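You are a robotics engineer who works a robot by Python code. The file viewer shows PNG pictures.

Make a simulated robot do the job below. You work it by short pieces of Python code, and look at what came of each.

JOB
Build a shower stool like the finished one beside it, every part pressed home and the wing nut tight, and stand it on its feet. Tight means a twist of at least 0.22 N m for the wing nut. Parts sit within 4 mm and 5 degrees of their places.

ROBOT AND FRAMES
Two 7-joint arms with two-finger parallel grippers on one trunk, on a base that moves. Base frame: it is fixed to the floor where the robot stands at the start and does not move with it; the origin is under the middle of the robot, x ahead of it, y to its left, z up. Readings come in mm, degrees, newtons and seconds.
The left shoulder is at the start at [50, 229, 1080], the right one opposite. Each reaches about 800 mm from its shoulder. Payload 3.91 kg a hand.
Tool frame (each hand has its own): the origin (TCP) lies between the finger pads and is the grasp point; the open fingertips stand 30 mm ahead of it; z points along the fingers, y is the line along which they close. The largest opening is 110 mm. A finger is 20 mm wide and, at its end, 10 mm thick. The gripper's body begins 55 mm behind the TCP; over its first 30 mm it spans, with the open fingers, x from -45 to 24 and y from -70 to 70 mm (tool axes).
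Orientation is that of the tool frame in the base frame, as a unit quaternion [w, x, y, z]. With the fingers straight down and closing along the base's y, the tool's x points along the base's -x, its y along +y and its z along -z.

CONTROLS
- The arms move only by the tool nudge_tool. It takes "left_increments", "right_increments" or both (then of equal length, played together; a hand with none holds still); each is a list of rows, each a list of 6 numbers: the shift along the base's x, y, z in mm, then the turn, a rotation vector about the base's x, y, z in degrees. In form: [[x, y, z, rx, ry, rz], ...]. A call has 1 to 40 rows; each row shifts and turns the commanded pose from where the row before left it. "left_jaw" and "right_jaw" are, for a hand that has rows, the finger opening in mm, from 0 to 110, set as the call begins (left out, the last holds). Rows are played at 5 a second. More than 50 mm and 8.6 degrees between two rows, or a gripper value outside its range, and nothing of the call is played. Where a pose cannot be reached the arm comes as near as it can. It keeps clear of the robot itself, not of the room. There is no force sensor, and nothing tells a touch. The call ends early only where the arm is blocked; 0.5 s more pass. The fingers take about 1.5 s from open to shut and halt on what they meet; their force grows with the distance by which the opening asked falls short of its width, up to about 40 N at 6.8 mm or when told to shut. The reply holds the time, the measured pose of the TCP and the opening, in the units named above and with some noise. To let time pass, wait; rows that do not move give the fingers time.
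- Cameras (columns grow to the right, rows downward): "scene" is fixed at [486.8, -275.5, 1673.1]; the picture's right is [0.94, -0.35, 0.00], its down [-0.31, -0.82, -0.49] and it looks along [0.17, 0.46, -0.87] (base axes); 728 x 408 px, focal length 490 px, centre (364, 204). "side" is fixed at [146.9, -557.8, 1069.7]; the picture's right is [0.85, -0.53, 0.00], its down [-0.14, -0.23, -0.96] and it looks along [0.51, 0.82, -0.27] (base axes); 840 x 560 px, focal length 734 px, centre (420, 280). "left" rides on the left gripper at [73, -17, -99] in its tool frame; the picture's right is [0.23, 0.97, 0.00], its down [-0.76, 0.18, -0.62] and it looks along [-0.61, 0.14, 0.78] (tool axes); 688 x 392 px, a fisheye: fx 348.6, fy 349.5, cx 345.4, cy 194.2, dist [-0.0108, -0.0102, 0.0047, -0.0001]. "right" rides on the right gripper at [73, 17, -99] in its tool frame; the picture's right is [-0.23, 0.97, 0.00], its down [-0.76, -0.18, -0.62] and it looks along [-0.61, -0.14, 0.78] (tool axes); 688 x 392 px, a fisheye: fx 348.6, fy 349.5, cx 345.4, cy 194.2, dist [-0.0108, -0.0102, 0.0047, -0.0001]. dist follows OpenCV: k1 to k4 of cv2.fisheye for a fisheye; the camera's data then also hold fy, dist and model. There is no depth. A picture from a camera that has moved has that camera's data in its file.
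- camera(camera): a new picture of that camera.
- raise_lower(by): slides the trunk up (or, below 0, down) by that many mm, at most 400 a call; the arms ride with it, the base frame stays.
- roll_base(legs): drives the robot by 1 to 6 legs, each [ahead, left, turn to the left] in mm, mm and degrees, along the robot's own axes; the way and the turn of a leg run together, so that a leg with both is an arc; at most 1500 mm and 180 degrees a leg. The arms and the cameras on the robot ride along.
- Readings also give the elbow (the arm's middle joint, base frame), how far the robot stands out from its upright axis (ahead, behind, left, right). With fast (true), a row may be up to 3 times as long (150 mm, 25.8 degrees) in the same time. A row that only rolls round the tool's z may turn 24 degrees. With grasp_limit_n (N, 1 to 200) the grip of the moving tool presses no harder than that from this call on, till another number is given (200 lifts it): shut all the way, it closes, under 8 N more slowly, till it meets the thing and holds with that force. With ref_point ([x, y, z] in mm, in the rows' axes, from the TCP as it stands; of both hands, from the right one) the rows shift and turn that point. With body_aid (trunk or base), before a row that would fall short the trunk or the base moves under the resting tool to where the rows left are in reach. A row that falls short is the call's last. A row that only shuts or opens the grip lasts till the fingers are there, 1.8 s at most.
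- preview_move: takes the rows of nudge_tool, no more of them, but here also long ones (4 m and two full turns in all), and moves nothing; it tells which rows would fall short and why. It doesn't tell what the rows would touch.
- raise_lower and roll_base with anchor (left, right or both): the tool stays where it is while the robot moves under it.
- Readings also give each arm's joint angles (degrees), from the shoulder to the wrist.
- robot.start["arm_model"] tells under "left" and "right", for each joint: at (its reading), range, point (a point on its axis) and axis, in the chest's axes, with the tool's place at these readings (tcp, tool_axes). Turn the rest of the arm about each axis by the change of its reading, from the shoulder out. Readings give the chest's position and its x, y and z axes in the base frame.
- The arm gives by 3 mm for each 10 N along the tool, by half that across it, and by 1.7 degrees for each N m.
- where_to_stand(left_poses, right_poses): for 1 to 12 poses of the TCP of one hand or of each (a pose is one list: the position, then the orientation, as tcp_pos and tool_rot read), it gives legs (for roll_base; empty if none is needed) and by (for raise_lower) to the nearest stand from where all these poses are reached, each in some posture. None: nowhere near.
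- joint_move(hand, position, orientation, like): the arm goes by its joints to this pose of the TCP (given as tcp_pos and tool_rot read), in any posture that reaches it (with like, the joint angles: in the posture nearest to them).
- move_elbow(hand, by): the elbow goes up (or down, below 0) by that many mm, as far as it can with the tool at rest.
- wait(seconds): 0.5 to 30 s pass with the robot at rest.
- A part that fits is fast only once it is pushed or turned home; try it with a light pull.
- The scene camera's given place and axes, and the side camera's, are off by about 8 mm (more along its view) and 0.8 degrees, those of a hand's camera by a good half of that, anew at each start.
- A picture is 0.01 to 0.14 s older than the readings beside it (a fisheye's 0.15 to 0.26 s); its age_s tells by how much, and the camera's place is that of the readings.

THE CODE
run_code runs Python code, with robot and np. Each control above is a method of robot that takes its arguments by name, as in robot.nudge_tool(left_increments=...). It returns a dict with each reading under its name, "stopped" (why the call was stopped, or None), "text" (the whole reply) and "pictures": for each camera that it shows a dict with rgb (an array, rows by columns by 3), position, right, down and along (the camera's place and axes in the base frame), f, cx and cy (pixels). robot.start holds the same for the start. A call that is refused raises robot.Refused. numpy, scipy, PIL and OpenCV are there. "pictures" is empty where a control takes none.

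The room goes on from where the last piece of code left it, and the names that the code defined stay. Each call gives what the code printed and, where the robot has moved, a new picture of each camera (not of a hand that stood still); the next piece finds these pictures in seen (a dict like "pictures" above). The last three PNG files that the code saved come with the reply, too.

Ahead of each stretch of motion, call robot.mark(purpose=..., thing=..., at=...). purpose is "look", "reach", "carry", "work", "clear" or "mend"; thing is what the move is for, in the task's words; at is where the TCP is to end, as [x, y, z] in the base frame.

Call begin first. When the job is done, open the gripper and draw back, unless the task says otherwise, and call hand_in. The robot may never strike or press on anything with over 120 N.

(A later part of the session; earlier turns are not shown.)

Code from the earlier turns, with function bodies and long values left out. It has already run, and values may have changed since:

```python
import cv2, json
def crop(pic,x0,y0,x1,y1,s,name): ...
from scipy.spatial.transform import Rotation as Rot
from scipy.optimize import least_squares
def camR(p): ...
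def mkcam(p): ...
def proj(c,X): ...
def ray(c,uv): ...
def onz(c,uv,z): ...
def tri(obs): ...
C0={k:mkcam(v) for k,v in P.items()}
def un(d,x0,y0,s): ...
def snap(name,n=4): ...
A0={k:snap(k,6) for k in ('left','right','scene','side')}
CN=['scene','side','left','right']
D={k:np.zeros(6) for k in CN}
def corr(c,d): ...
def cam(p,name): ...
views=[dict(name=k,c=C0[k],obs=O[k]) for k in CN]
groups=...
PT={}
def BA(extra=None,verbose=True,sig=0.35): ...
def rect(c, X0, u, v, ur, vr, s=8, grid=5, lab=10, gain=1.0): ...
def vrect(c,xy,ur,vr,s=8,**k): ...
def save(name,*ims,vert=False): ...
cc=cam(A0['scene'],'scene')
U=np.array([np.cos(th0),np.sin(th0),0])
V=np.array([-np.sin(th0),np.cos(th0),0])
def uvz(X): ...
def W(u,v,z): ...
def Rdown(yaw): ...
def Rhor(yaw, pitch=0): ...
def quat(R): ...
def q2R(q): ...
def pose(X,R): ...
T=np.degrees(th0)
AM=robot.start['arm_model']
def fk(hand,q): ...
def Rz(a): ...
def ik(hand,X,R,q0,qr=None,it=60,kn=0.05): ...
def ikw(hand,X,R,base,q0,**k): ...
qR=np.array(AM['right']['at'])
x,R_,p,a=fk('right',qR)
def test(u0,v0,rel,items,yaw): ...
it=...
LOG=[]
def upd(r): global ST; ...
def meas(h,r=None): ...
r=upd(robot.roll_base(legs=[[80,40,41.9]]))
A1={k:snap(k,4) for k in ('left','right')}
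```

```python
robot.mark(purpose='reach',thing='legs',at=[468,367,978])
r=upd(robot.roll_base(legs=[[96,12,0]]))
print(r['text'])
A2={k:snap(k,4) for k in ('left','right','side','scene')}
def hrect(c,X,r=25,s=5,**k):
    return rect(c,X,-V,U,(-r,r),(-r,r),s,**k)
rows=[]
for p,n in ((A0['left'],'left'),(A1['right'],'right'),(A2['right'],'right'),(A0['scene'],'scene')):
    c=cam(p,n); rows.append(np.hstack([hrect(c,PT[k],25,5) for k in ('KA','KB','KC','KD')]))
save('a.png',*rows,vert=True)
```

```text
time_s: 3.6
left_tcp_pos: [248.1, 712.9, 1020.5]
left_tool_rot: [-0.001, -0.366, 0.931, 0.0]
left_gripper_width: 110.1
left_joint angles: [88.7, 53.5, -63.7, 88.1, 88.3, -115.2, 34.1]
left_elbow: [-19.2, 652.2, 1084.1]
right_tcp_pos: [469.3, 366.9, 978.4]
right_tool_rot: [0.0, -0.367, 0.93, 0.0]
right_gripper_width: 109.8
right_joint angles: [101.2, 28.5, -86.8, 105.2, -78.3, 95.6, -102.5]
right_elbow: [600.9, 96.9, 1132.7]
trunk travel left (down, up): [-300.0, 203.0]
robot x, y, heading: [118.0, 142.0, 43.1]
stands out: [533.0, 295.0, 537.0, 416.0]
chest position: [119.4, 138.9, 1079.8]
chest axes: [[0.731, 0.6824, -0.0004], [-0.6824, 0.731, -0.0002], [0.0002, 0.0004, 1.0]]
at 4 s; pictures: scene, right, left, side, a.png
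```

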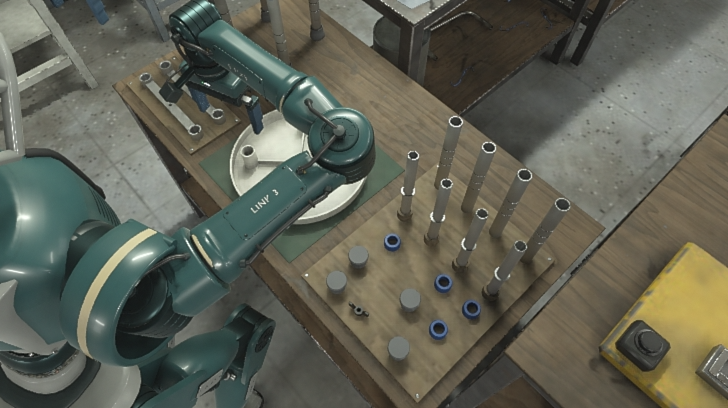

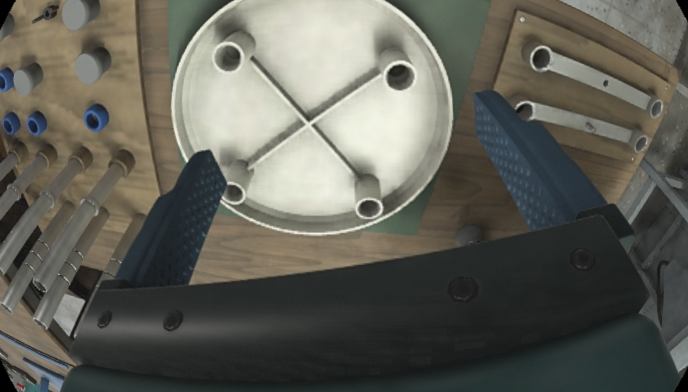

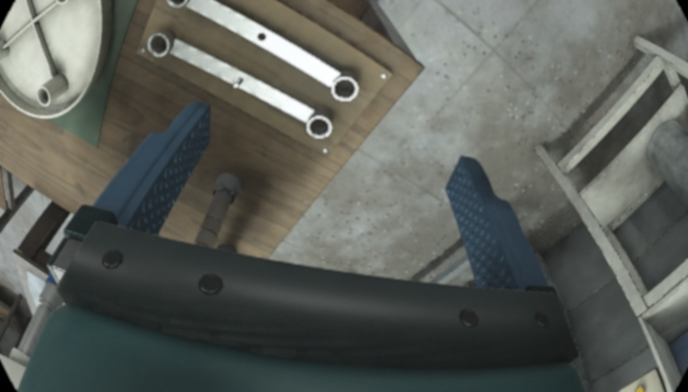

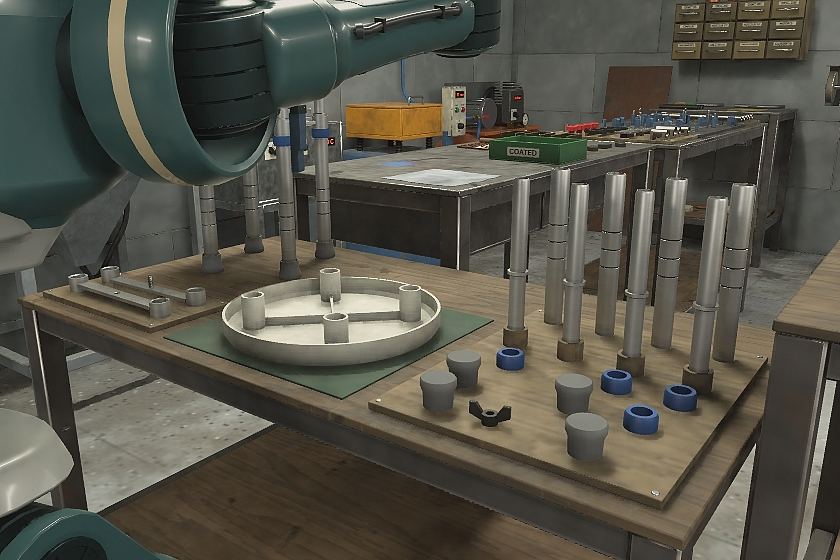

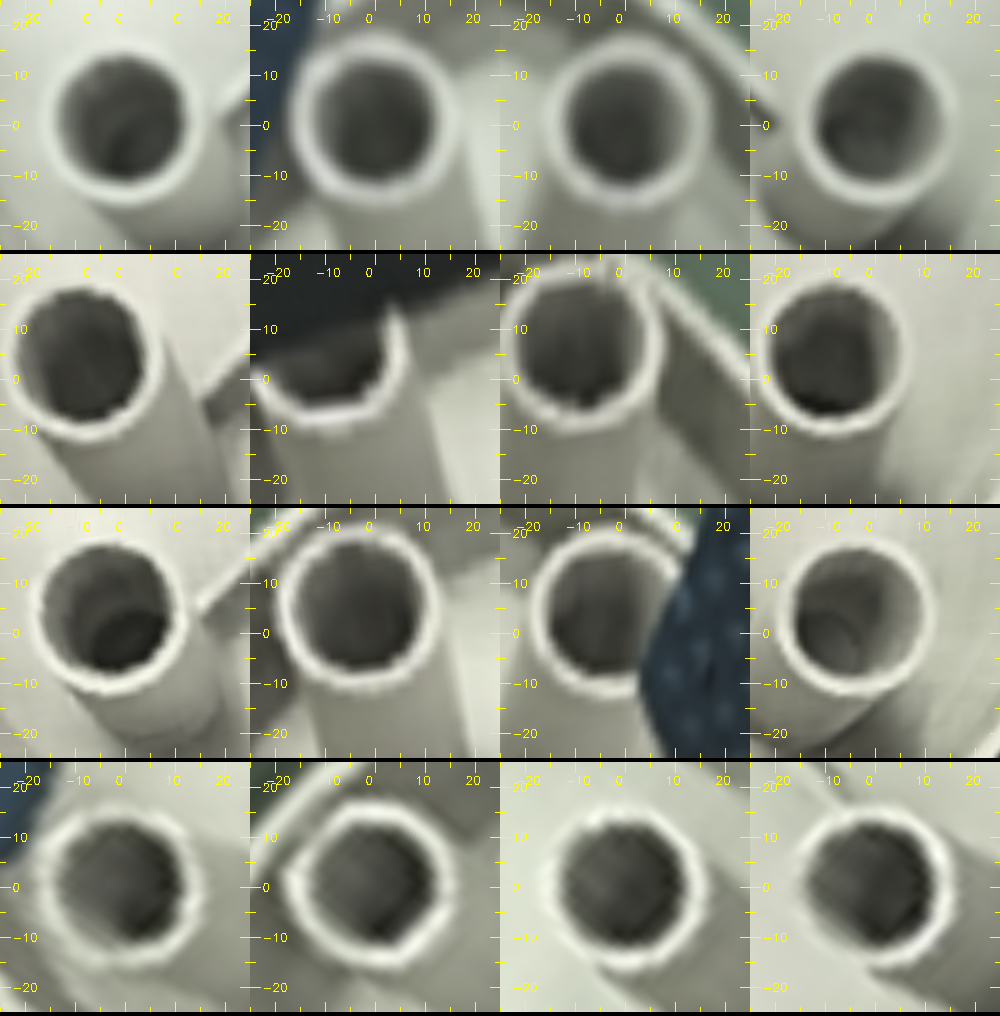

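```python
from scipy.ndimage import map_coordinates, gaussian_filter1d, gaussian_filter
def gray(c,mode='g'):
    key='_'+mode
    if key not in c:
        im=c['rgb'].astype(np.float32)
        c[key]=im.mean(2) if mode=='g' else (im[...,2]-im[...,0])
    return c[key]
def samp(c,X,mode='g'):
    uv=proj(c,X)-.5
    return map_coordinates(gray(c,mode),[uv[...,1],uv[...,0]],order=1,mode='nearest')
def ring(c,X,r,kind='ridge',search=10,mode='g',arc=None,w=2.0):
    # centre of a horizontal circle at height X[2]; kind: ridge(bright line), up (brighter outwards), down
    X=np.array(X,float); an=np.radians(np.arange(0,360,5.) if arc is None else np.arange(arc[0],arc[1],5.))
    e=np.stack([np.cos(an),np.sin(an),0*an],-1)
    def resp(Xc,rr):
        f=lambda d: samp(c,Xc[...,None,:]+e*(rr+d),mode)
        if kind=='ridge': return 2*f(0)-f(-w*1.3)-f(w*1.3)
        return (f(w/2)-f(-w/2))*(1 if kind=='up' else -1)
    if search:
        g=np.arange(-search,search+.1,.7); gx,gy=np.meshgrid(g,g); Xs=X+np.stack([gx,gy,0*gx],-1)
        s=resp(Xs,r); s=np.sign(s)*np.sqrt(np.abs(s)); s=s.mean(-1); X=Xs[np.unravel_index(s.argmax(),s.shape)]
    rf=r
    for it in range(3):
        ds=np.arange(-2,2.01,.1); S=np.array([resp(X,rf+d) for d in ds]); S=gaussian_filter1d(S,3,axis=0,mode='nearest')
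        i=S.argmax(0); ok=(i>0)&(i<len(ds)-1)&(S.max(0)>0.2*np.median(S.max(0))); rr=rf+ds[i]
        if ok.sum()<8: return X,rf,9,0
        s=least_squares(lambda p:np.r_[(e[ok,:2]@p[:2]+p[2]-rr[ok]),(p[2]-r)*(0.3 if arc is None else 3)],[0,0,rf],loss='cauchy',f_scale=.3)
        X[:2]+=s.x[:2]; rf=s.x[2]
    return X,rf,np.median(np.abs(s.fun)),ok.mean()
def dot(c,X,search=8,r=3.5):
    g=np.arange(-search,search+.1,.25); gx,gy=np.meshgrid(g,g); Xs=np.array(X)+np.stack([gx,gy,0*gx],-1)
    I=samp(c,Xs,'g')+1.0*samp(c,Xs,'b'); I=gaussian_filter(I,8); i=np.unravel_index(I.argmax(),I.shape)
    return Xs[i]
def tile(c,X,r=None,R=22,s=4,txt=''):
    im=rect(c,X,-V,U,(-R,R),(-R,R),s,grid=0).copy(); m=int(R*s)
    if r: cv2.circle(im,(m*16-8,m*16-8),int(r*s*16),(255,0,0),1,cv2.LINE_AA,4)
    cv2.drawMarker(im,(m,m),(255,0,0),cv2.MARKER_CROSS,6); cv2.putText(im,txt,(2,12),0,.42,(255,255,0),1)
    return im
def sheet(name,tiles,n=7):
    rows=[np.hstack(tiles[i:i+n]) for i in range(0,len(tiles),n)]; save(name,*rows,vert=True)
SPEC={'K':(14.5,'ridge','g'),'C':(17,'down','b'),'F':(19,'down','b'),'H':(13,'ridge','g'),'B':(13,'ridge','g'),'L':(9.5,'ridge','g'),'T':(12,'ridge','g')}
def find(c,k,X=None,search=12):
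    X=PT[k] if X is None else X
    if k[0] in 'SQ': Xf=dot(c,X,search); return Xf,3.5,0
    if k=='HH': Xf,r,e,o=ring(c,X,4,'up',search); return Xf,r,e
    if k=='N': Xf,r,e,o=ring(c,X,4,'up',search); return Xf,r,e
    if k[0]=='C': Xf,r,e,o=ring(c,X,13.8,'ridge',search,'b',w=2.5); return Xf,r,e
    if k[0]=='F': Xf,r,e,o=ring(c,X,19.5,'down',search,'g'); return Xf,r,e
    r,kind,mode=SPEC[k[0]]; Xf,r,e,o=ring(c,X,r,kind,search,mode); return Xf,r,e
def addview(p,name,keys,search=12,tag='',add=True):
    c=cam(p,name); obs={}; tl=[]
    for k in keys:
        Xf,r,e=find(c,k,search=search); obs[k]=proj(c,Xf); tl.append(tile(c,Xf,r,txt='%s %s %.1f'%(tag,k,r)))
        print(tag,k,np.round(Xf-PT[k],1)[:2],'r %.1f e %.2f'%(r,e),end=' | ')
    print()
    v=dict(name=name,c=mkcam(p),obs=obs,tag=tag)
    return v,tl
NV=[];TL=[]
for p,n,keys,tag in ((A1['right'],'right',['KA','KC','KD','S1','F1','F2','F3','F4','H2','Q1','Q2','N'],'r1'),(A2['right'],'right',['KA','KB','KD','F1','F3','H1','H2','B2','HH','Q1'],'r2'),
    (A1['left'],'left',['KA','KB','KD','H1','H2','B2','HH','Q1','Q2','Q3'],'l1'),(A2['left'],'left',['KB','H2','B1','B2','HH','Q2','Q3'],'l2'),(A0['left'],'left',['KA','KB','KC','KD','B1','S1','Q3'],'l0'),(A0['right'],'right',['KC','KD','S1','S2','N','F4'],'r0')):
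    v,tl=addview(p,n,keys,tag=tag,search=14); NV.append(v); TL+=tl
sheet('a.png',TL,8)
```

```text
r1 KA [0.9 9.8] r 14.8 e 0.19 | r1 KC [ 3.2 10.9] r 14.9 e 0.20 | r1 KD [1.9 9.7] r 14.8 e 0.12 | r1 S1 [ 2.5 11.5] r 3.5 e 0.00 | r1 F1 [4.  9.7] r 19.6 e 0.24 | r1 F2 [ 3.4 10.1] r 19.5 e 0.21 | r1 F3 [ 5.5 10.3] r 19.7 e 0.21 | r1 F4 [ 4.2 10.8] r 19.4 e 0.29 | r1 H2 [-1.1  7.5] r 13.5 e 0.45 | r1 Q1 [0.8 8.2] r 3.5 e 0.00 | r1 Q2 [-1.5  8.5] r 3.5 e 0.00 | r1 N [ 3.3 10.3] r 4.0 e 0.11 | 
r2 KA [2.7 4.9] r 14.7 e 0.10 | r2 KB [3.7 4.9] r 14.8 e 0.11 | r2 KD [2.  4.9] r 14.7 e 0.10 | r2 F1 [1.9 5.4] r 19.2 e 0.25 | r2 F3 [1.9 6.1] r 19.3 e 0.27 | r2 H1 [2.8 2.9] r 13.3 e 0.27 | r2 H2 [4.7 2.3] r 13.3 e 0.33 | r2 B2 [3.7 2.2] r 13.5 e 0.30 | r2 HH [4.2 2.6] r 4.4 e 0.21 | r2 Q1 [4.  4.5] r 3.5 e 0.00 | 
l1 KA [1.6 8.6] r 14.8 e 0.28 | l1 KB [ 0.9 10.6] r 14.6 e 0.23 | l1 KD [4.8 7.2] r 15.2 e 0.27 | l1 H1 [-1.9  6.3] r 13.6 e 0.10 | l1 H2 [-3.9  4.1] r 13.6 e 0.18 | l1 B2 [-5.1  3.4] r 13.5 e 0.19 | l1 HH [-2.7  4.9] r 4.0 e 0.20 | l1 Q1 [-0.5  7. ] r 3.5 e 0.00 | l1 Q2 [-4.   4.5] r 3.5 e 0.00 | l1 Q3 [-1.8  7.8] r 3.5 e 0.00 | 
l2 KB [6.9 4.1] r 14.8 e 0.21 | l2 H2 [3.6 3.1] r 13.7 e 0.18 | l2 B1 [3.9 4.4] r 13.7 e 0.10 | l2 B2 [3.1 1.8] r 13.7 e 0.10 | l2 HH [4.  2.7] r 4.2 e 0.10 | l2 Q2 [3.8 4. ] r 3.5 e 0.00 | l2 Q3 [-14.    1.8] r 3.5 e 0.00 | 
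l0 KA [0.6 0.9] r 14.7 e 0.09 | l0 KB [0.8 0.4] r 14.6 e 0.20 | l0 KC [ 0.4 -0.3] r 14.5 e 0.10 | l0 KD [ 0.8 -0.3] r 14.6 e 0.09 | l0 B1 [0.1 0.2] r 13.2 e 0.20 | l0 S1 [ 0.2 -0.8] r 3.5 e 0.00 | l0 Q3 [0.2 0. ] r 3.5 e 0.00 | 
r0 KC [1.7 1.5] r 14.9 e 0.32 | r0 KD [0.8 0.8] r 14.9 e 0.20 | r0 S1 [0.5 0.5] r 3.5 e 0.00 | r0 S2 [2.  0.2] r 3.5 e 0.00 | r0 N [1.3 0. ] r 4.3 e 0.10 | r0 F4 [ 1.6 -0.2] r 19.6 e 0.20 |
at 4 s; pictures: a.png
```

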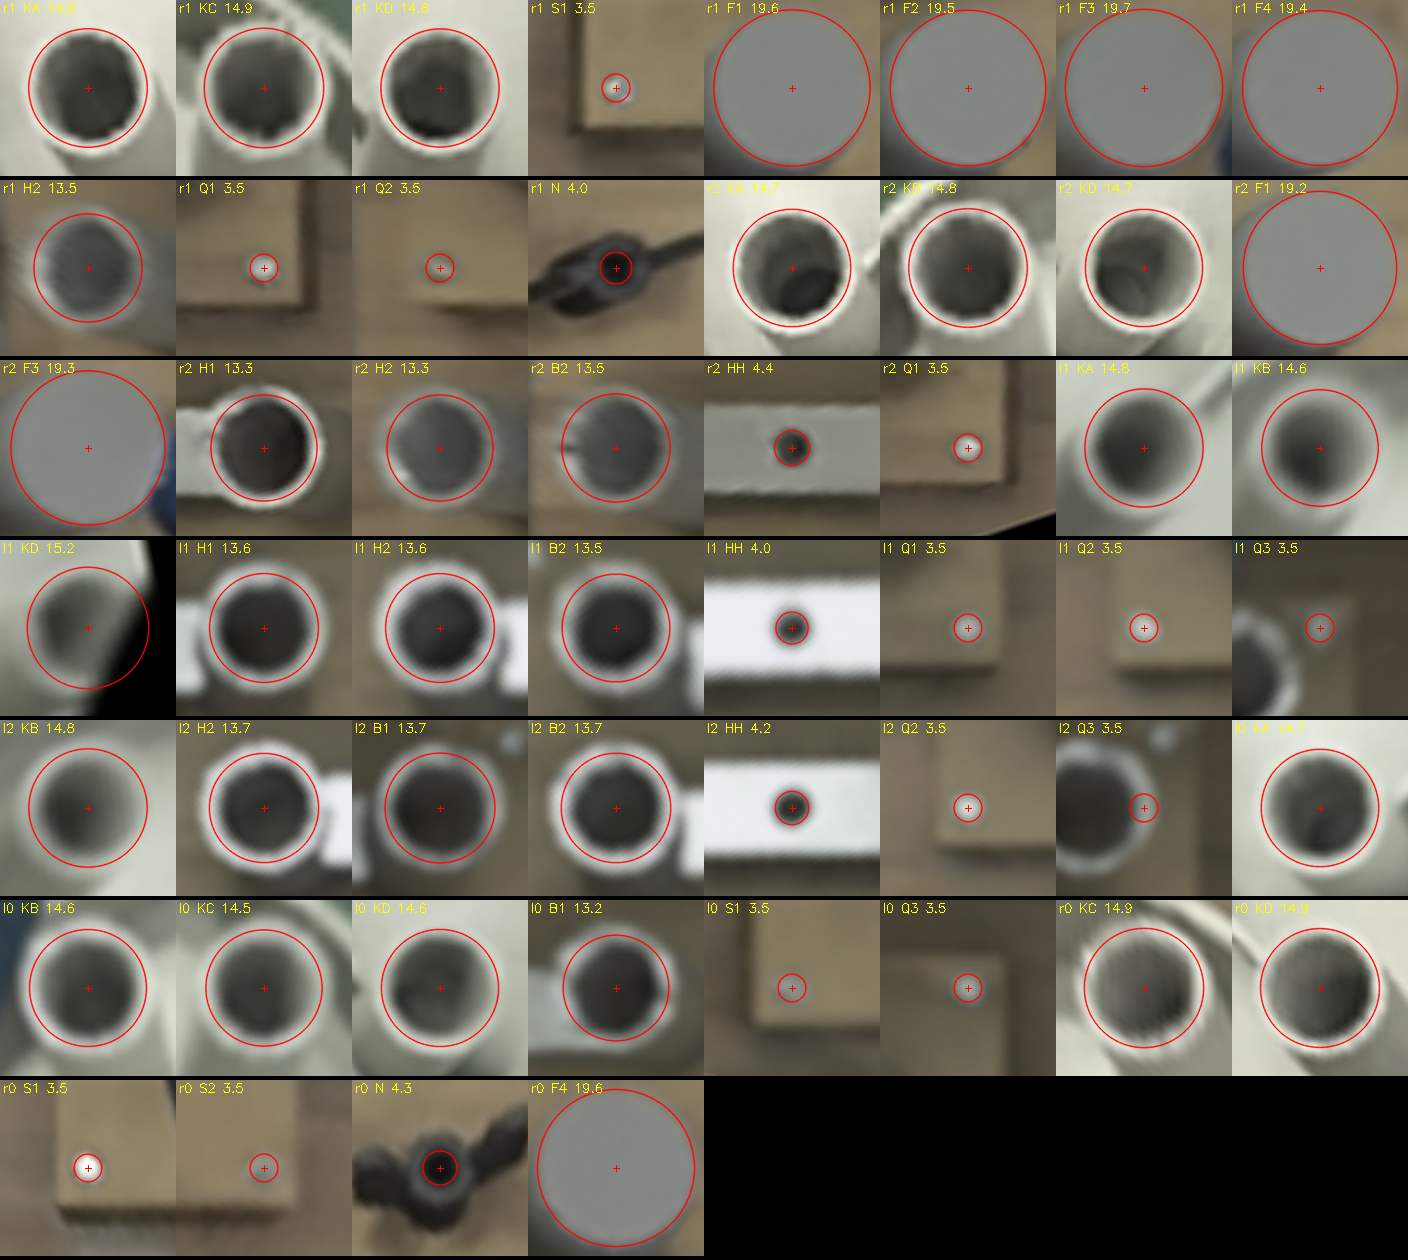

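```python
p=snap('right',2); print(p['position'],p['age_s'],A2['right']['position'])
v,tl=addview(p,'right',['KA','KB','KD','Q1'],tag='before wait')
r=upd(robot.wait(seconds=0.5)); print(r['text'])
A3={k:snap(k,4) for k in ('left','right')}
print(A3['right']['position'],A3['left']['position'])
v3,tl=addview(A3['right'],'right',['KA','KB','KD','F1','F3','H1','H2','B2','HH','Q1'],tag='r3')
v4,tl=addview(A3['left'],'left',['KB','H2','B1','B2','HH','Q2'],tag='l3')
```

```text
[ 402.5  328.4 1076.9] 0.167 [ 402.5  328.4 1076.9]
before wait KA [2.8 4.9] r 14.7 e 0.10 | before wait KB [3.7 4.9] r 14.8 e 0.10 | before wait KD [2.  4.9] r 14.7 e 0.10 | before wait Q1 [4.  4.5] r 3.5 e 0.00 | 
time_s: 4.1
left_tcp_pos: [248.2, 713.0, 1020.7]
left_tool_rot: [-0.001, -0.366, 0.931, 0.0]
left_gripper_width: 110.1
left_joint angles: [88.7, 53.5, -63.7, 88.1, 88.3, -115.2, 34.1]
left_elbow: [-19.2, 652.2, 1084.5]
right_tcp_pos: [469.6, 367.0, 978.6]
right_tool_rot: [0.0, -0.367, 0.93, 0.0]
right_gripper_width: 109.8
right_joint angles: [101.2, 28.6, -86.8, 105.2, -78.3, 95.6, -102.5]
right_elbow: [604.0, 102.3, 1135.2]
trunk travel left (down, up): [-300.0, 203.0]
robot x, y, heading: [118.3, 142.3, 43.1]
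stands out: [533.0, 295.0, 537.0, 416.0]
chest position: [119.6, 139.0, 1079.8]
chest axes: [[0.731, 0.6824, 0.0], [-0.6824, 0.731, 0.0], [0.0, 0.0, 1.0]]
[ 402.7  328.4 1077.1] [ 205.2  652.  1120.4]
r3 KA [2.7 4.6] r 14.7 e 0.08 | r3 KB [4.  4.7] r 14.9 e 0.11 | r3 KD [2.2 4.4] r 14.7 e 0.10 | r3 F1 [2.3 4.4] r 19.4 e 0.24 | r3 F3 [2.4 4.7] r 19.4 e 0.26 | r3 H1 [2.5 3.4] r 13.7 e 0.19 | r3 H2 [4.2 3.2] r 13.3 e 0.31 | r3 B2 [3.3 3. ] r 13.7 e 0.22 | r3 HH [3.7 2.9] r 4.3 e 0.11 | r3 Q1 [3.8 4.2] r 3.5 e 0.00 | 
l3 KB [7.8 3.2] r 14.9 e 0.33 | l3 H2 [3.7 3.3] r 13.6 e 0.11 | l3 B1 [4.3 3.9] r 13.8 e 0.10 | l3 B2 [3.3 1.9] r 13.6 e 0.20 | l3 HH [4.1 2.5] r 4.1 e 0.10 | l3 Q2 [3.5 4. ] r 3.5 e 0.00 |
at 4 s; pictures: scene, side
```

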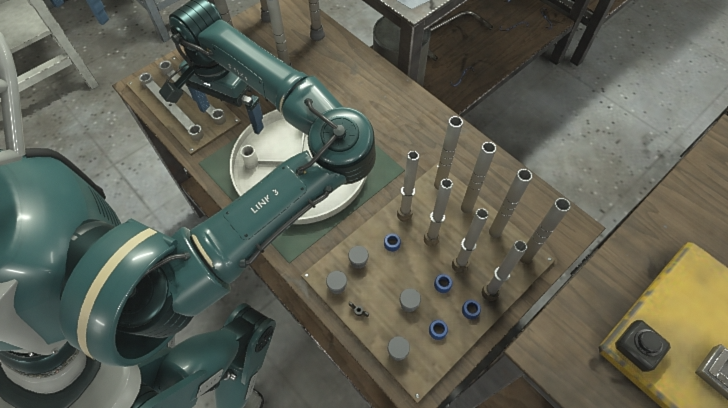

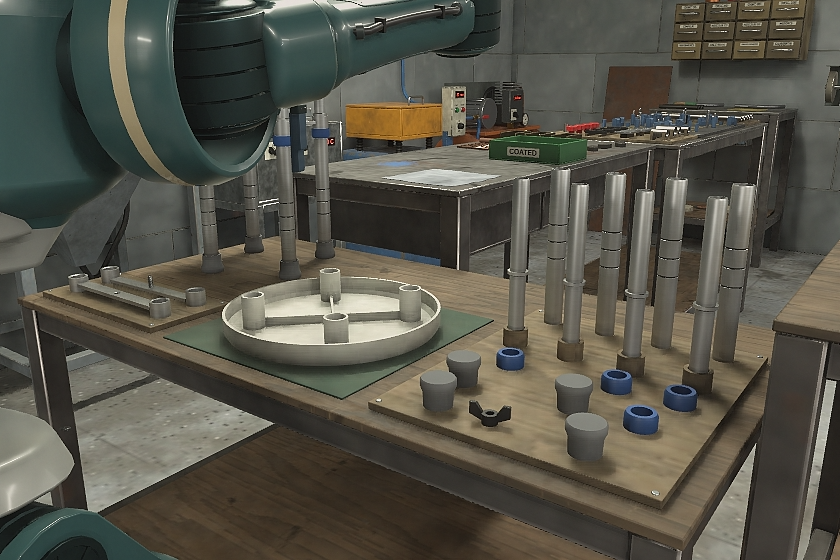

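```python
from scipy.sparse import lil_matrix
def vcorr(c,e):  # world shift + world rotation about camera centre
    c=dict(c); c['t']=c['t']+e[:3]; c['R']=Rot.from_rotvec(np.radians(e[3:])).as_matrix()@c['R']; return c
def BA(extra=None,verbose=True,sig=0.35,show=None):
    cnt={}
    for v in views:
        v.setdefault('e',np.zeros(6))
        for k in v['obs']: cnt.setdefault(k,[]).append((vcorr(corr(v['c'],D[v['name']]),v['e']),v['obs'][k]))
    names=[k for k in cnt if len(cnt[k])>=2]
    X0=np.array([tri(cnt[k])[0] for k in names]); ix={k:i for i,k in enumerate(names)}
    pri={'scene':[4.5,4.5,8,.5,.5,.5],'side':[4.5,4.5,8,.5,.5,.5],'left':[2.5,2.5,4,.3,.3,.3],'right':[2.5,2.5,4,.3,.3,.3]}
    hv=[v for v in views if v['name'] in('left','right')]; n0=24+6*len(hv)
    for i,v in enumerate(hv): v['i']=i
    def res(x,rep=False):
        d={k:x[6*i:6*i+6] for i,k in enumerate(CN)}; E=x[24:n0].reshape(-1,6); X=x[n0:].reshape(-1,3); r=[]
        for v in views:
            ks=[k for k in v['obs'] if k in ix]
            c=corr(v['c'],d[v['name']])
            if 'i' in v:
                c=vcorr(c,E[v['i']]); r.append(E[v['i']]/v.get('pri',np.array([.5,.5,.5,.05,.05,.05])))
            if not ks: continue
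            e=proj(c,X[[ix[k] for k in ks]])-np.array([v['obs'][k] for k in ks])
            if rep: print(v.get('tag',v['name']),'rms %.2f'%np.sqrt((e**2).mean()),E[v['i']] if 'i' in v else '',[(k,np.round(a,1).tolist()) for k,a in zip(ks,e) if np.hypot(*a)>.9])
            r.append((e/v.get('sig',sig)).ravel())
        for k in CN: r.append(d[k]/pri[k])
        for g in groups:
            z=np.array([X[ix[k],2] for k in g if k in ix])
            if len(z)>1: r.append((z-z.mean())/0.2)
        if extra: r.append(extra(d,{k:X[ix[k]] for k in names}))
        return np.concatenate(r)
    s=least_squares(res,np.r_[np.concatenate([D[k] for k in CN]),np.concatenate([v['e'] for v in hv]),X0.ravel()],loss='soft_l1',f_scale=2,x_scale='jac')
    cov=np.linalg.inv(s.jac.T@s.jac); sd=np.sqrt(np.diag(cov))
    for v in hv: v['e']=s.x[24+6*v['i']:30+6*v['i']]
    for i,k in enumerate(CN):
        D[k]=s.x[6*i:6*i+6]
        if verbose: print(k,D[k],sd[6*i:6*i+6])
    for k in names:
        PT[k]=s.x[n0:].reshape(-1,3)[ix[k]]
        if verbose and (show is None or k in show): print(k,PT[k],sd[n0:].reshape(-1,3)[ix[k]])
    if verbose: res(s.x,True)
    print('rms',np.sqrt(np.mean(s.fun**2)))
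views[2]['obs'].update(NV[4]['obs']); views[3]['obs'].update(NV[5]['obs'])
del NV[2]['obs']['KD']
for v in (NV[0],NV[2]): v['pri']=np.array([6,6,1,.1,.1,.7])
views+= [NV[0],NV[2],v3,v4]
BA(show=['KA','KB','KC','KD','L1','L4','S1','S2','Q1','Q2','T1','F1'])
```

```text
scene [ 3.9  -0.37 -0.5   0.14  0.03  0.63] [2.84 3.   3.09 0.15 0.11 0.14]
side [ -3.17  -2.64 -10.07  -0.13   0.21   0.04] [2.55 2.6  2.69 0.06 0.14 0.06]
left [ 4.27 -1.27 -4.05  0.33 -0.3  -0.08] [1.49 1.72 2.52 0.12 0.11 0.12]
right [ 1.47  0.11  6.03 -0.02 -0.15  0.15] [1.47 1.63 2.57 0.13 0.11 0.12]
T1 [862.48 214.21 939.97] [3.5  2.49 2.65]
L1 [756.48 173.02 938.96] [3.09 2.24 2.63]
L4 [846.77 -55.77 938.99] [3.47 2.57 2.63]
F1 [620.84 105.87 743.79] [2.55 1.91 3.03]
S1 [508.69 115.19 711.29] [2.17 1.66 3.12]
S2 [ 626.65 -184.42  711.27] [2.74 2.4  3.12]
KA [474.15 430.   760.86] [2.13 1.72 3.  ]
KB [626.58 490.05 760.89] [2.7  2.13 3.01]
KC [686.5  337.48 760.93] [2.84 2.06 3.01]
KD [534.31 277.31 760.82] [2.25 1.67 3.  ]
Q1 [348.1  521.58 711.19] [1.84 1.72 3.13]
Q2 [240.87 792.58 711.31] [1.99 2.42 3.13]
scene rms 0.26  []
side rms 0.21  []
left rms 0.35 [ 0.04  0.05  0.1  -0.06 -0.    0.03] [('S2', [1.0, -0.4])]
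right rms 0.52 [ 0.12  0.08 -0.24 -0.01 -0.02 -0.01] [('F3', [0.4, 1.7])]
r1 rms 0.25 [ 0.13 -4.39 -0.01 -0.01  0.06 -0.47] [('S1', [-0.9, -0.1])]
l1 rms 0.12 [ 3.51 -0.92  0.92  0.05 -0.   -0.74] []
r3 rms 0.15 [-0.02 -0.04  0.18  0.    0.01  0.01] []
l3 rms 0.17 [-0.17 -0.05 -0.3   0.01  0.04 -0.03] []
rms 0.7201212042110728
at 4 s; pictures: none, as the robot has not moved
```

```python
from scipy.spatial.transform import Slerp
CMD={'left':(meas('left')[0],Rdown(43.0)),'right':(meas('right')[0],Rdown(43.03))}
def path(start,wps,v=42.,acc=14.,rnd=35.,w=7.5,vend=None):
    # smooth path through waypoints (X,R); returns list of poses, one per row
    pts=[start]+[(np.array(x,float),R) for x,R in wps]
    Xs=np.array([p[0] for p in pts]); Rs=Rot.from_matrix(np.array([p[1] for p in pts]))
    L=np.array([max(np.linalg.norm(Xs[i+1]-Xs[i]),np.degrees((Rs[i+1]*Rs[i].inv()).magnitude())*v/w,1e-6) for i in range(len(pts)-1)])
    S=np.r_[0,np.cumsum(L)]; s=np.linspace(0,S[-1],2001)
    X=np.stack([np.interp(s,S,Xs[:,j]) for j in range(3)],-1)
    for i in range(1,len(pts)-1):
        r=min(rnd if np.isscalar(rnd) else rnd[i-1],L[i-1]*(.9 if i==1 else .5),L[i]*(.9 if i==len(pts)-2 else .5))
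        if r<=0: continue
        m=np.abs(s-S[i])<r; t=((s[m]-S[i])/r+1)[:,None]/2
        a=Xs[i]+(Xs[i-1]-Xs[i])*r/L[i-1]; b=Xs[i]+(Xs[i+1]-Xs[i])*r/L[i]
        X[m]=(1-t)**2*a+2*t*(1-t)*Xs[i]+t**2*b
    n=1
    while True:
        st=np.minimum(v,np.minimum(acc*np.arange(1,n+1),(acc if vend is None else vend)*np.arange(n,0,-1)))
        if st.sum()>=S[-1]-1e-6: break
        n+=1
    ss=np.minimum(np.cumsum(st)*S[-1]/st.sum(),S[-1]); sl=Slerp(S,Rs)
    return [(np.array([np.interp(a,s,X[:,j]) for j in range(3)]),sl(a).as_matrix()) for a in ss]
def rows_of(start,poses):
    rows=[]; X,R=start
    for Xn,Rn in poses:
        rows.append([*map(float,Xn-X),*map(float,np.degrees(Rot.from_matrix(Rn@R.T).as_rotvec()))]); X,R=Xn,Rn
    return rows
def dev(h):
    X,R=meas(h); return X-CMD[h][0], np.degrees(Rot.from_matrix(R@CMD[h][1].T).as_rotvec())
def report(h):
    d,a=dev(h); print(h,'t',ST['time_s'],'tcp',meas(h)[0],'dev',d,a,'jaw',ST[h+'_gripper_width'],'q',np.round(ST[h+'_joint angles']),'elbow',np.round(uvz(ST[h+'_elbow'])),'chest z',ST['chest position'][2],'stopped',ST['stopped'])
def play(h,poses,jaw=None,hold=0,pre=0,check=True,quiet=False,**kw):
    poses=[CMD[h]]*pre+list(poses); poses=poses+[poses[-1] if poses else CMD[h]]*hold
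    rows=rows_of(CMD[h],poses); a={h+'_increments':rows}
    if check and np.abs(rows).max()>4:
        pv=robot.preview_move(**a)
        if 'every row is in reach' not in pv['text']: raise RuntimeError(pv['text'])
    if jaw is not None: a[h+'_jaw']=float(jaw)
    r=upd(robot.nudge_tool(**a,**kw)); CMD[h]=poses[-1]
    if not quiet: report(h)
    if r['stopped']: print(r['text']); raise RuntimeError('stopped')
    return r
def go(h,wps,jaw=None,hold=0,pre=0,check=True,quiet=False,kw={},**k):
    return play(h,path(CMD[h],wps,**k),jaw,hold,pre,check,quiet,**kw)
RA=Rdown(T-45)
tgt=np.r_[PT['L1'][:2],1005]
robot.mark(purpose='reach',thing='leg',at=[*map(float,PT['L1'][:2]),914])
r=go('right',[(W(640,50,1010),Rdown(T-8)),(tgt,RA)],jaw=50,hold=1)
print(r['text'])
```

```text
right t 6.9 tcp [ 755.7  171.1 1004.4] dev [-0.78 -1.92 -0.6 ] [0.05 0.22 0.28] jaw 50.4 q [106.  62. -91.  82. -84. 104. -94.] elbow [ 534. -298. 1122.] chest z 1077.7 stopped None
time_s: 6.9
left_tcp_pos: [248.2, 713.2, 1020.7]
left_tool_rot: [-0.001, -0.366, 0.931, 0.0]
left_gripper_width: 110.1
left_joint angles: [88.9, 53.4, -63.7, 88.0, 88.3, -115.4, 34.1]
left_elbow: [-14.6, 652.7, 1087.8]
right_tcp_pos: [755.7, 171.1, 1004.4]
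right_tool_rot: [-0.002, 0.198, 0.98, 0.0]
right_gripper_width: 50.4
right_joint angles: [105.9, 62.1, -91.4, 81.6, -84.2, 103.6, -93.9]
right_elbow: [606.7, -77.5, 1122.2]
right joints allow a turn about the tool's z of: [260.0, -70.0]
trunk travel left (down, up): [-300.0, 203.0]
robot x, y, heading: [118.3, 142.4, 43.1]
stands out: [548.0, 295.0, 537.0, 551.0]
chest position: [119.5, 140.4, 1077.7]
chest axes: [[0.731, 0.6824, 0.0], [-0.6824, 0.731, -0.0001], [-0.0001, 0.0, 1.0]]
at 7 s; pictures: scene, right, side
```

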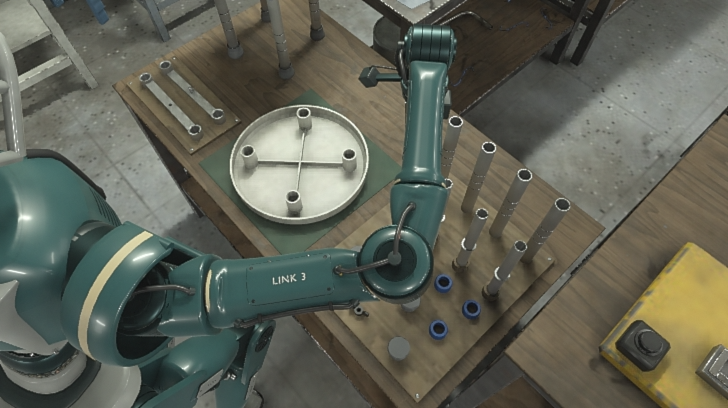

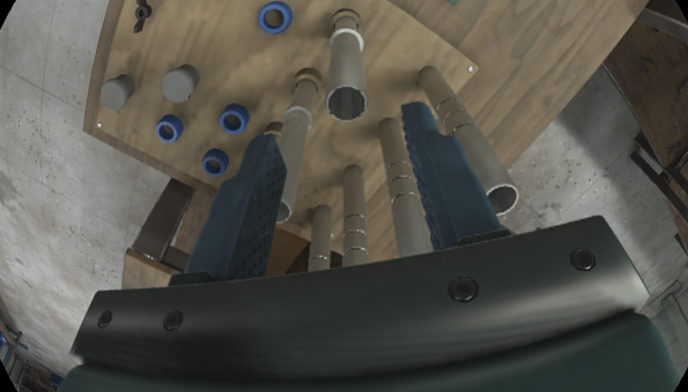

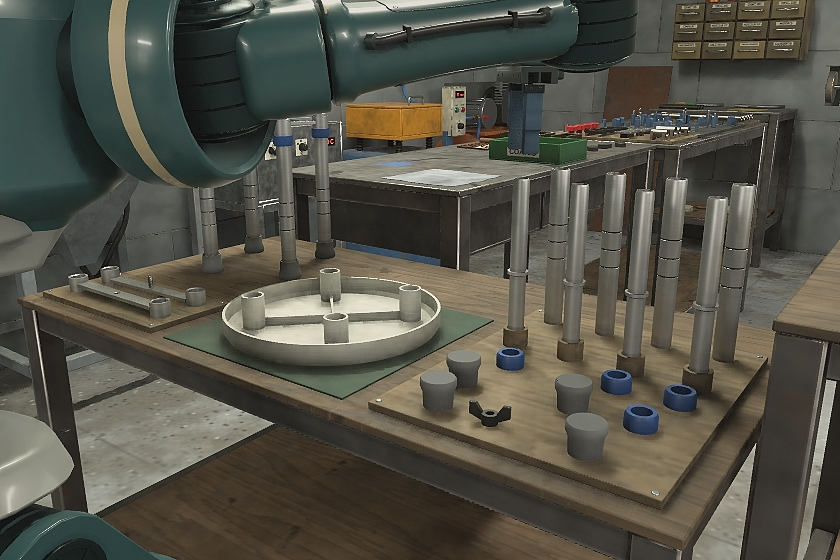

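```python
B={k:snap(k,4) for k in ('right','side')}
v,tl=addview(B['right'],'right',['L1','T1','C1','C2','C3','C4','F3','F4','S2','S4'],tag='r4',search=8)
cs=cam(B['side'],'side'); X,R=meas('right')
save('b.png',vrect(cs,X,(-50,50),(920,1070),6))
sheet('a.png',tl,5)
crop(B['right'],170,0,550,300,3,'c.png')
v5=v
```

```text
r4 L1 [-1.   1.2] r 9.9 e 0.19 | r4 T1 [-0.   2.5] r 12.3 e 0.10 | r4 C1 [1.1 2.8] r 13.7 e 0.10 | r4 C2 [1.3 3.3] r 13.7 e 0.18 | r4 C3 [2.2 3.6] r 13.6 e 0.30 | r4 C4 [1.6 3.3] r 13.8 e 0.19 | r4 F3 [0.8 2.2] r 19.7 e 0.20 | r4 F4 [-0.1  2.1] r 19.4 e 0.19 | r4 S2 [0.5 2. ] r 3.5 e 0.00 | r4 S4 [1.2 2.8] r 3.5 e 0.00 |
at 7 s; pictures: b.png, a.png, c.png
```

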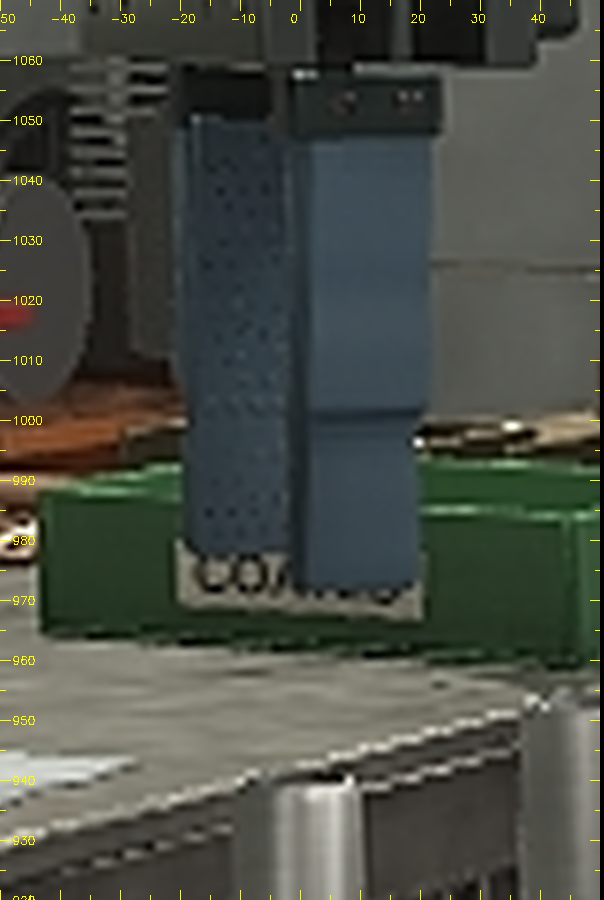

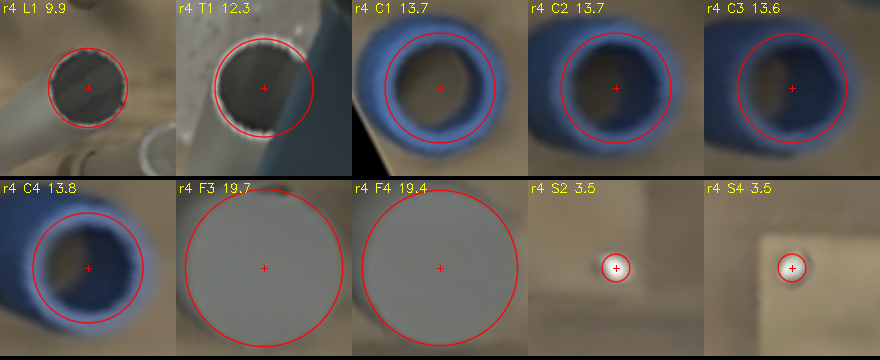

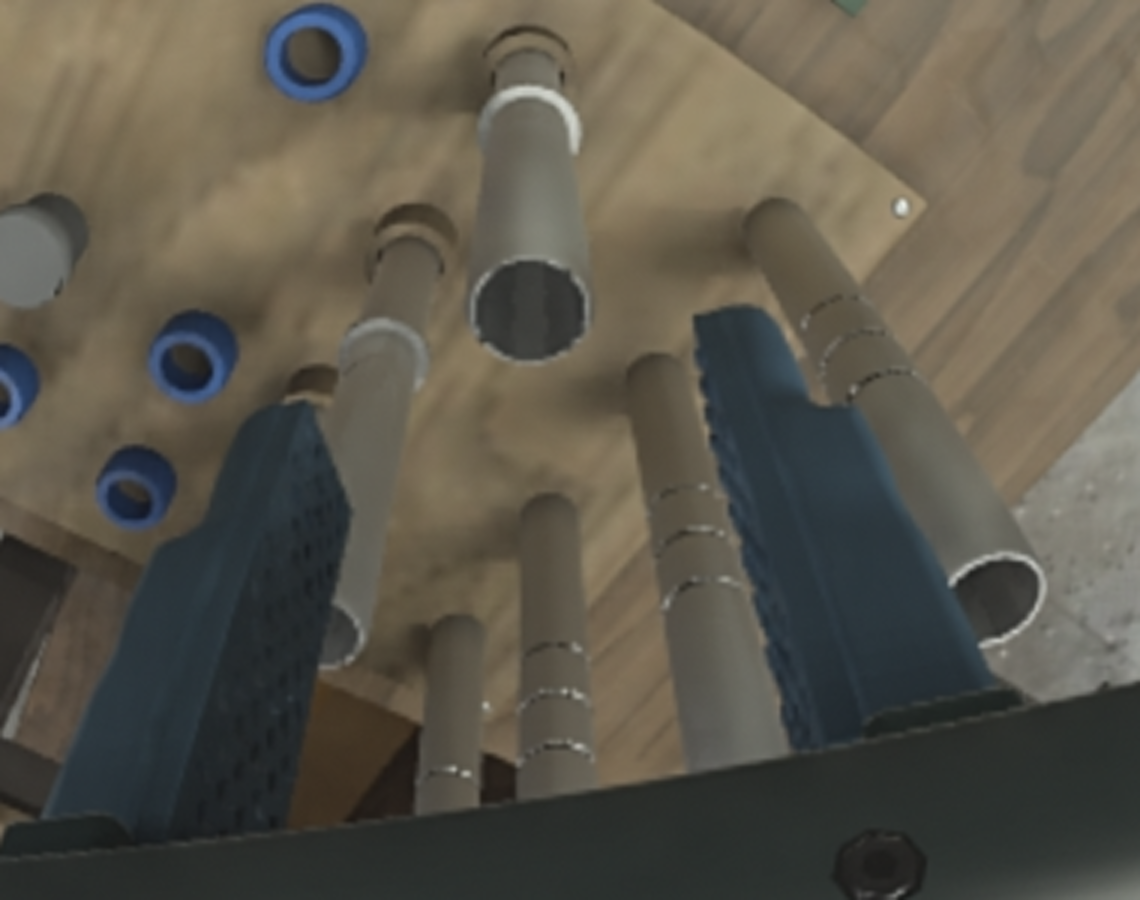

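```python
views.append(v5)
KNOWN=[]  # (camera name, raw cam, X, uv)
def vpt(c,xy,a,z):
    d=np.array([xy[0]-c['t'][0],xy[1]-c['t'][1],0.]); d/=np.linalg.norm(d)
    return np.array([xy[0],xy[1],z])+a*np.array([d[1],-d[0],0])
KNOWN.append(('side',C0['side'],X+R[:,2]*30,proj(cs,vpt(cs,X,0.0,974.6))))
def extra(d,pt):
    r=[(proj(corr(c,d[n]),Xk)-uv)/0.6 for n,c,Xk,uv in KNOWN]
    K=[pt[k] for k in ('KA','KB','KC','KD')]
    e=[np.linalg.norm(K[i]-K[(i+1)%4]) for i in range(4)]
    r.append((np.array(e)-np.mean(e))/.15); r.append([(np.linalg.norm(K[0]-K[2])-np.linalg.norm(K[1]-K[3]))/.15])
    return np.concatenate(r)
BA(extra,show=['KA','KB','KC','KD','L1','L2','L3','L4','S1','S2','Q1','Q2','T1','F1','C1'])
print(np.linalg.norm(PT['KA']-PT['KC']),np.linalg.norm(PT['H1']-PT['H2']),np.linalg.norm(PT['B1']-PT['B2']))
def wire(c,X,R,jaw,img=None,s=3,box=(170,0,550,300)):
    x0,y0,x1,y1=box
    im=cv2.resize(c['rgb'][y0:y1,x0:x1],None,fx=s,fy=s,interpolation=cv2.INTER_CUBIC) if img is None else img
    for sg in (-1,1):
        for poly in ([(10,jaw/2,-45),(10,jaw/2,30),(-10,jaw/2,30),(-10,jaw/2,-45)],[(10,jaw/2,30),(10,jaw/2+10,30),(10,jaw/2+10,0)]):
            p=np.array(poly,float)*[1,sg,1]; p=np.vstack([np.linspace(p[i],p[i+1],10) for i in range(len(p)-1)])
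            uv=(proj(c,X+p@R.T)-[x0,y0])*s-.5
            cv2.polylines(im,[np.round(uv*16).astype(np.int32)],False,(255,255,0),1,cv2.LINE_AA,4)
    return im
OFF={'right':np.array([73.,17,-99]),'left':np.array([73.,-17,-99])}
for h,p,rr in (('right',B['right'],ST),('right',A3['right'],LOG[3]),('right',A0['right'],LOG[0]),('left',A3['left'],LOG[3]),('left',A0['left'],LOG[0])):
    X_,R_=meas(h,rr); c=mkcam(p); print(h,R_.T@(c['t']-X_),np.round(Rot.from_matrix(R_.T@c['R']).as_euler('zyx',degrees=True),2))
cr=cam(B['right'],'right'); cs=cam(A0['side'],'side')
save('a.png',wire(cr,X,R,50.4))
save('b.png',wire(cs,*meas('right',LOG[0]),110,box=(300,100,460,280),s=5),wire(cs,*meas('left',LOG[0]),110,box=(230,60,320,160),s=6))
```

```text
scene [ 4.58  0.77 -0.66  0.29  0.05  0.45] [1.79 2.41 1.43 0.13 0.09 0.08]
side [-0.8  -2.17 -9.77 -0.11  0.09 -0.02] [1.36 1.22 1.2  0.06 0.08 0.04]
left [ 5.45 -0.91 -3.14  0.28 -0.2  -0.2 ] [0.98 1.1  0.93 0.11 0.08 0.08]
right [ 2.31  1.33  7.27  0.03 -0.09  0.04] [0.84 0.82 0.82 0.09 0.07 0.07]
T1 [864.27 216.52 939.4 ] [0.97 0.98 0.81]
L1 [757.22 173.8  938.54] [0.82 0.89 0.79]
L2 [788.54  98.25 938.61] [1.09 1.1  0.8 ]
L3 [818.61  22.01 938.61] [1.16 1.06 0.8 ]
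L4 [849.02 -54.38 938.53] [1.25 1.03 0.8 ]
C1 [703.72 118.24 727.96] [0.85 0.84 0.92]
F1 [622.72 107.44 742.7 ] [0.8  0.81 0.91]
S1 [510.32 116.55 710.05] [0.71 0.76 0.94]
S2 [ 629.17 -183.55  710.07] [1.02 0.79 0.94]
KA [474.88 431.9  759.76] [0.69 0.94 0.92]
KB [627.56 492.54 759.77] [0.81 1.11 0.92]
KC [688.21 339.85 759.77] [0.82 0.99 0.92]
KD [535.56 279.18 759.72] [0.68 0.82 0.91]
Q1 [348.37 523.43 709.96] [0.76 1.01 0.94]
Q2 [240.27 794.73 710.07] [1.03 1.36 0.95]
scene rms 0.27  []
side rms 0.21  []
left rms 0.39 [ 0.06  0.09  0.09 -0.06 -0.01  0.03] [('F3', [-0.9, 0.3]), ('N', [-0.9, -0.3]), ('S2', [0.8, -0.5]), ('C3', [0.7, 0.6])]
right rms 0.55 [ 0.13  0.18 -0.17 -0.01 -0.02  0.  ] [('F3', [0.4, 1.8])]
r1 rms 0.25 [ 0.06 -4.49 -0.09 -0.    0.04 -0.46] []
l1 rms 0.11 [ 3.57 -1.24  0.92  0.04 -0.01 -0.74] []
r3 rms 0.14 [-0.03  0.13  0.09  0.01  0.01  0.02] []
l3 rms 0.16 [-0.16 -0.06 -0.29  0.01  0.04 -0.03] []
r4 rms 0.19 [-0.14 -0.17  0.07 -0.    0.02 -0.02] []
rms 0.7303530979909149
232.3368596789884 232.25306238645342 232.5748910334336
right [ 73.81  17.6  -98.53] [106.76 -37.4   10.22]
right [ 75.23  17.49 -98.5 ] [106.75 -37.4   10.28]
right [ 73.4  16.8 -99.3] [106.6  -37.31  10.28]
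left [ 73.21 -15.31 -99.58] [ 73.17 -37.56 -10.3 ]
left [ 73.5  -17.5  -98.07] [ 73.42 -37.43 -10.4 ]
at 7 s; pictures: a.png, b.png
```

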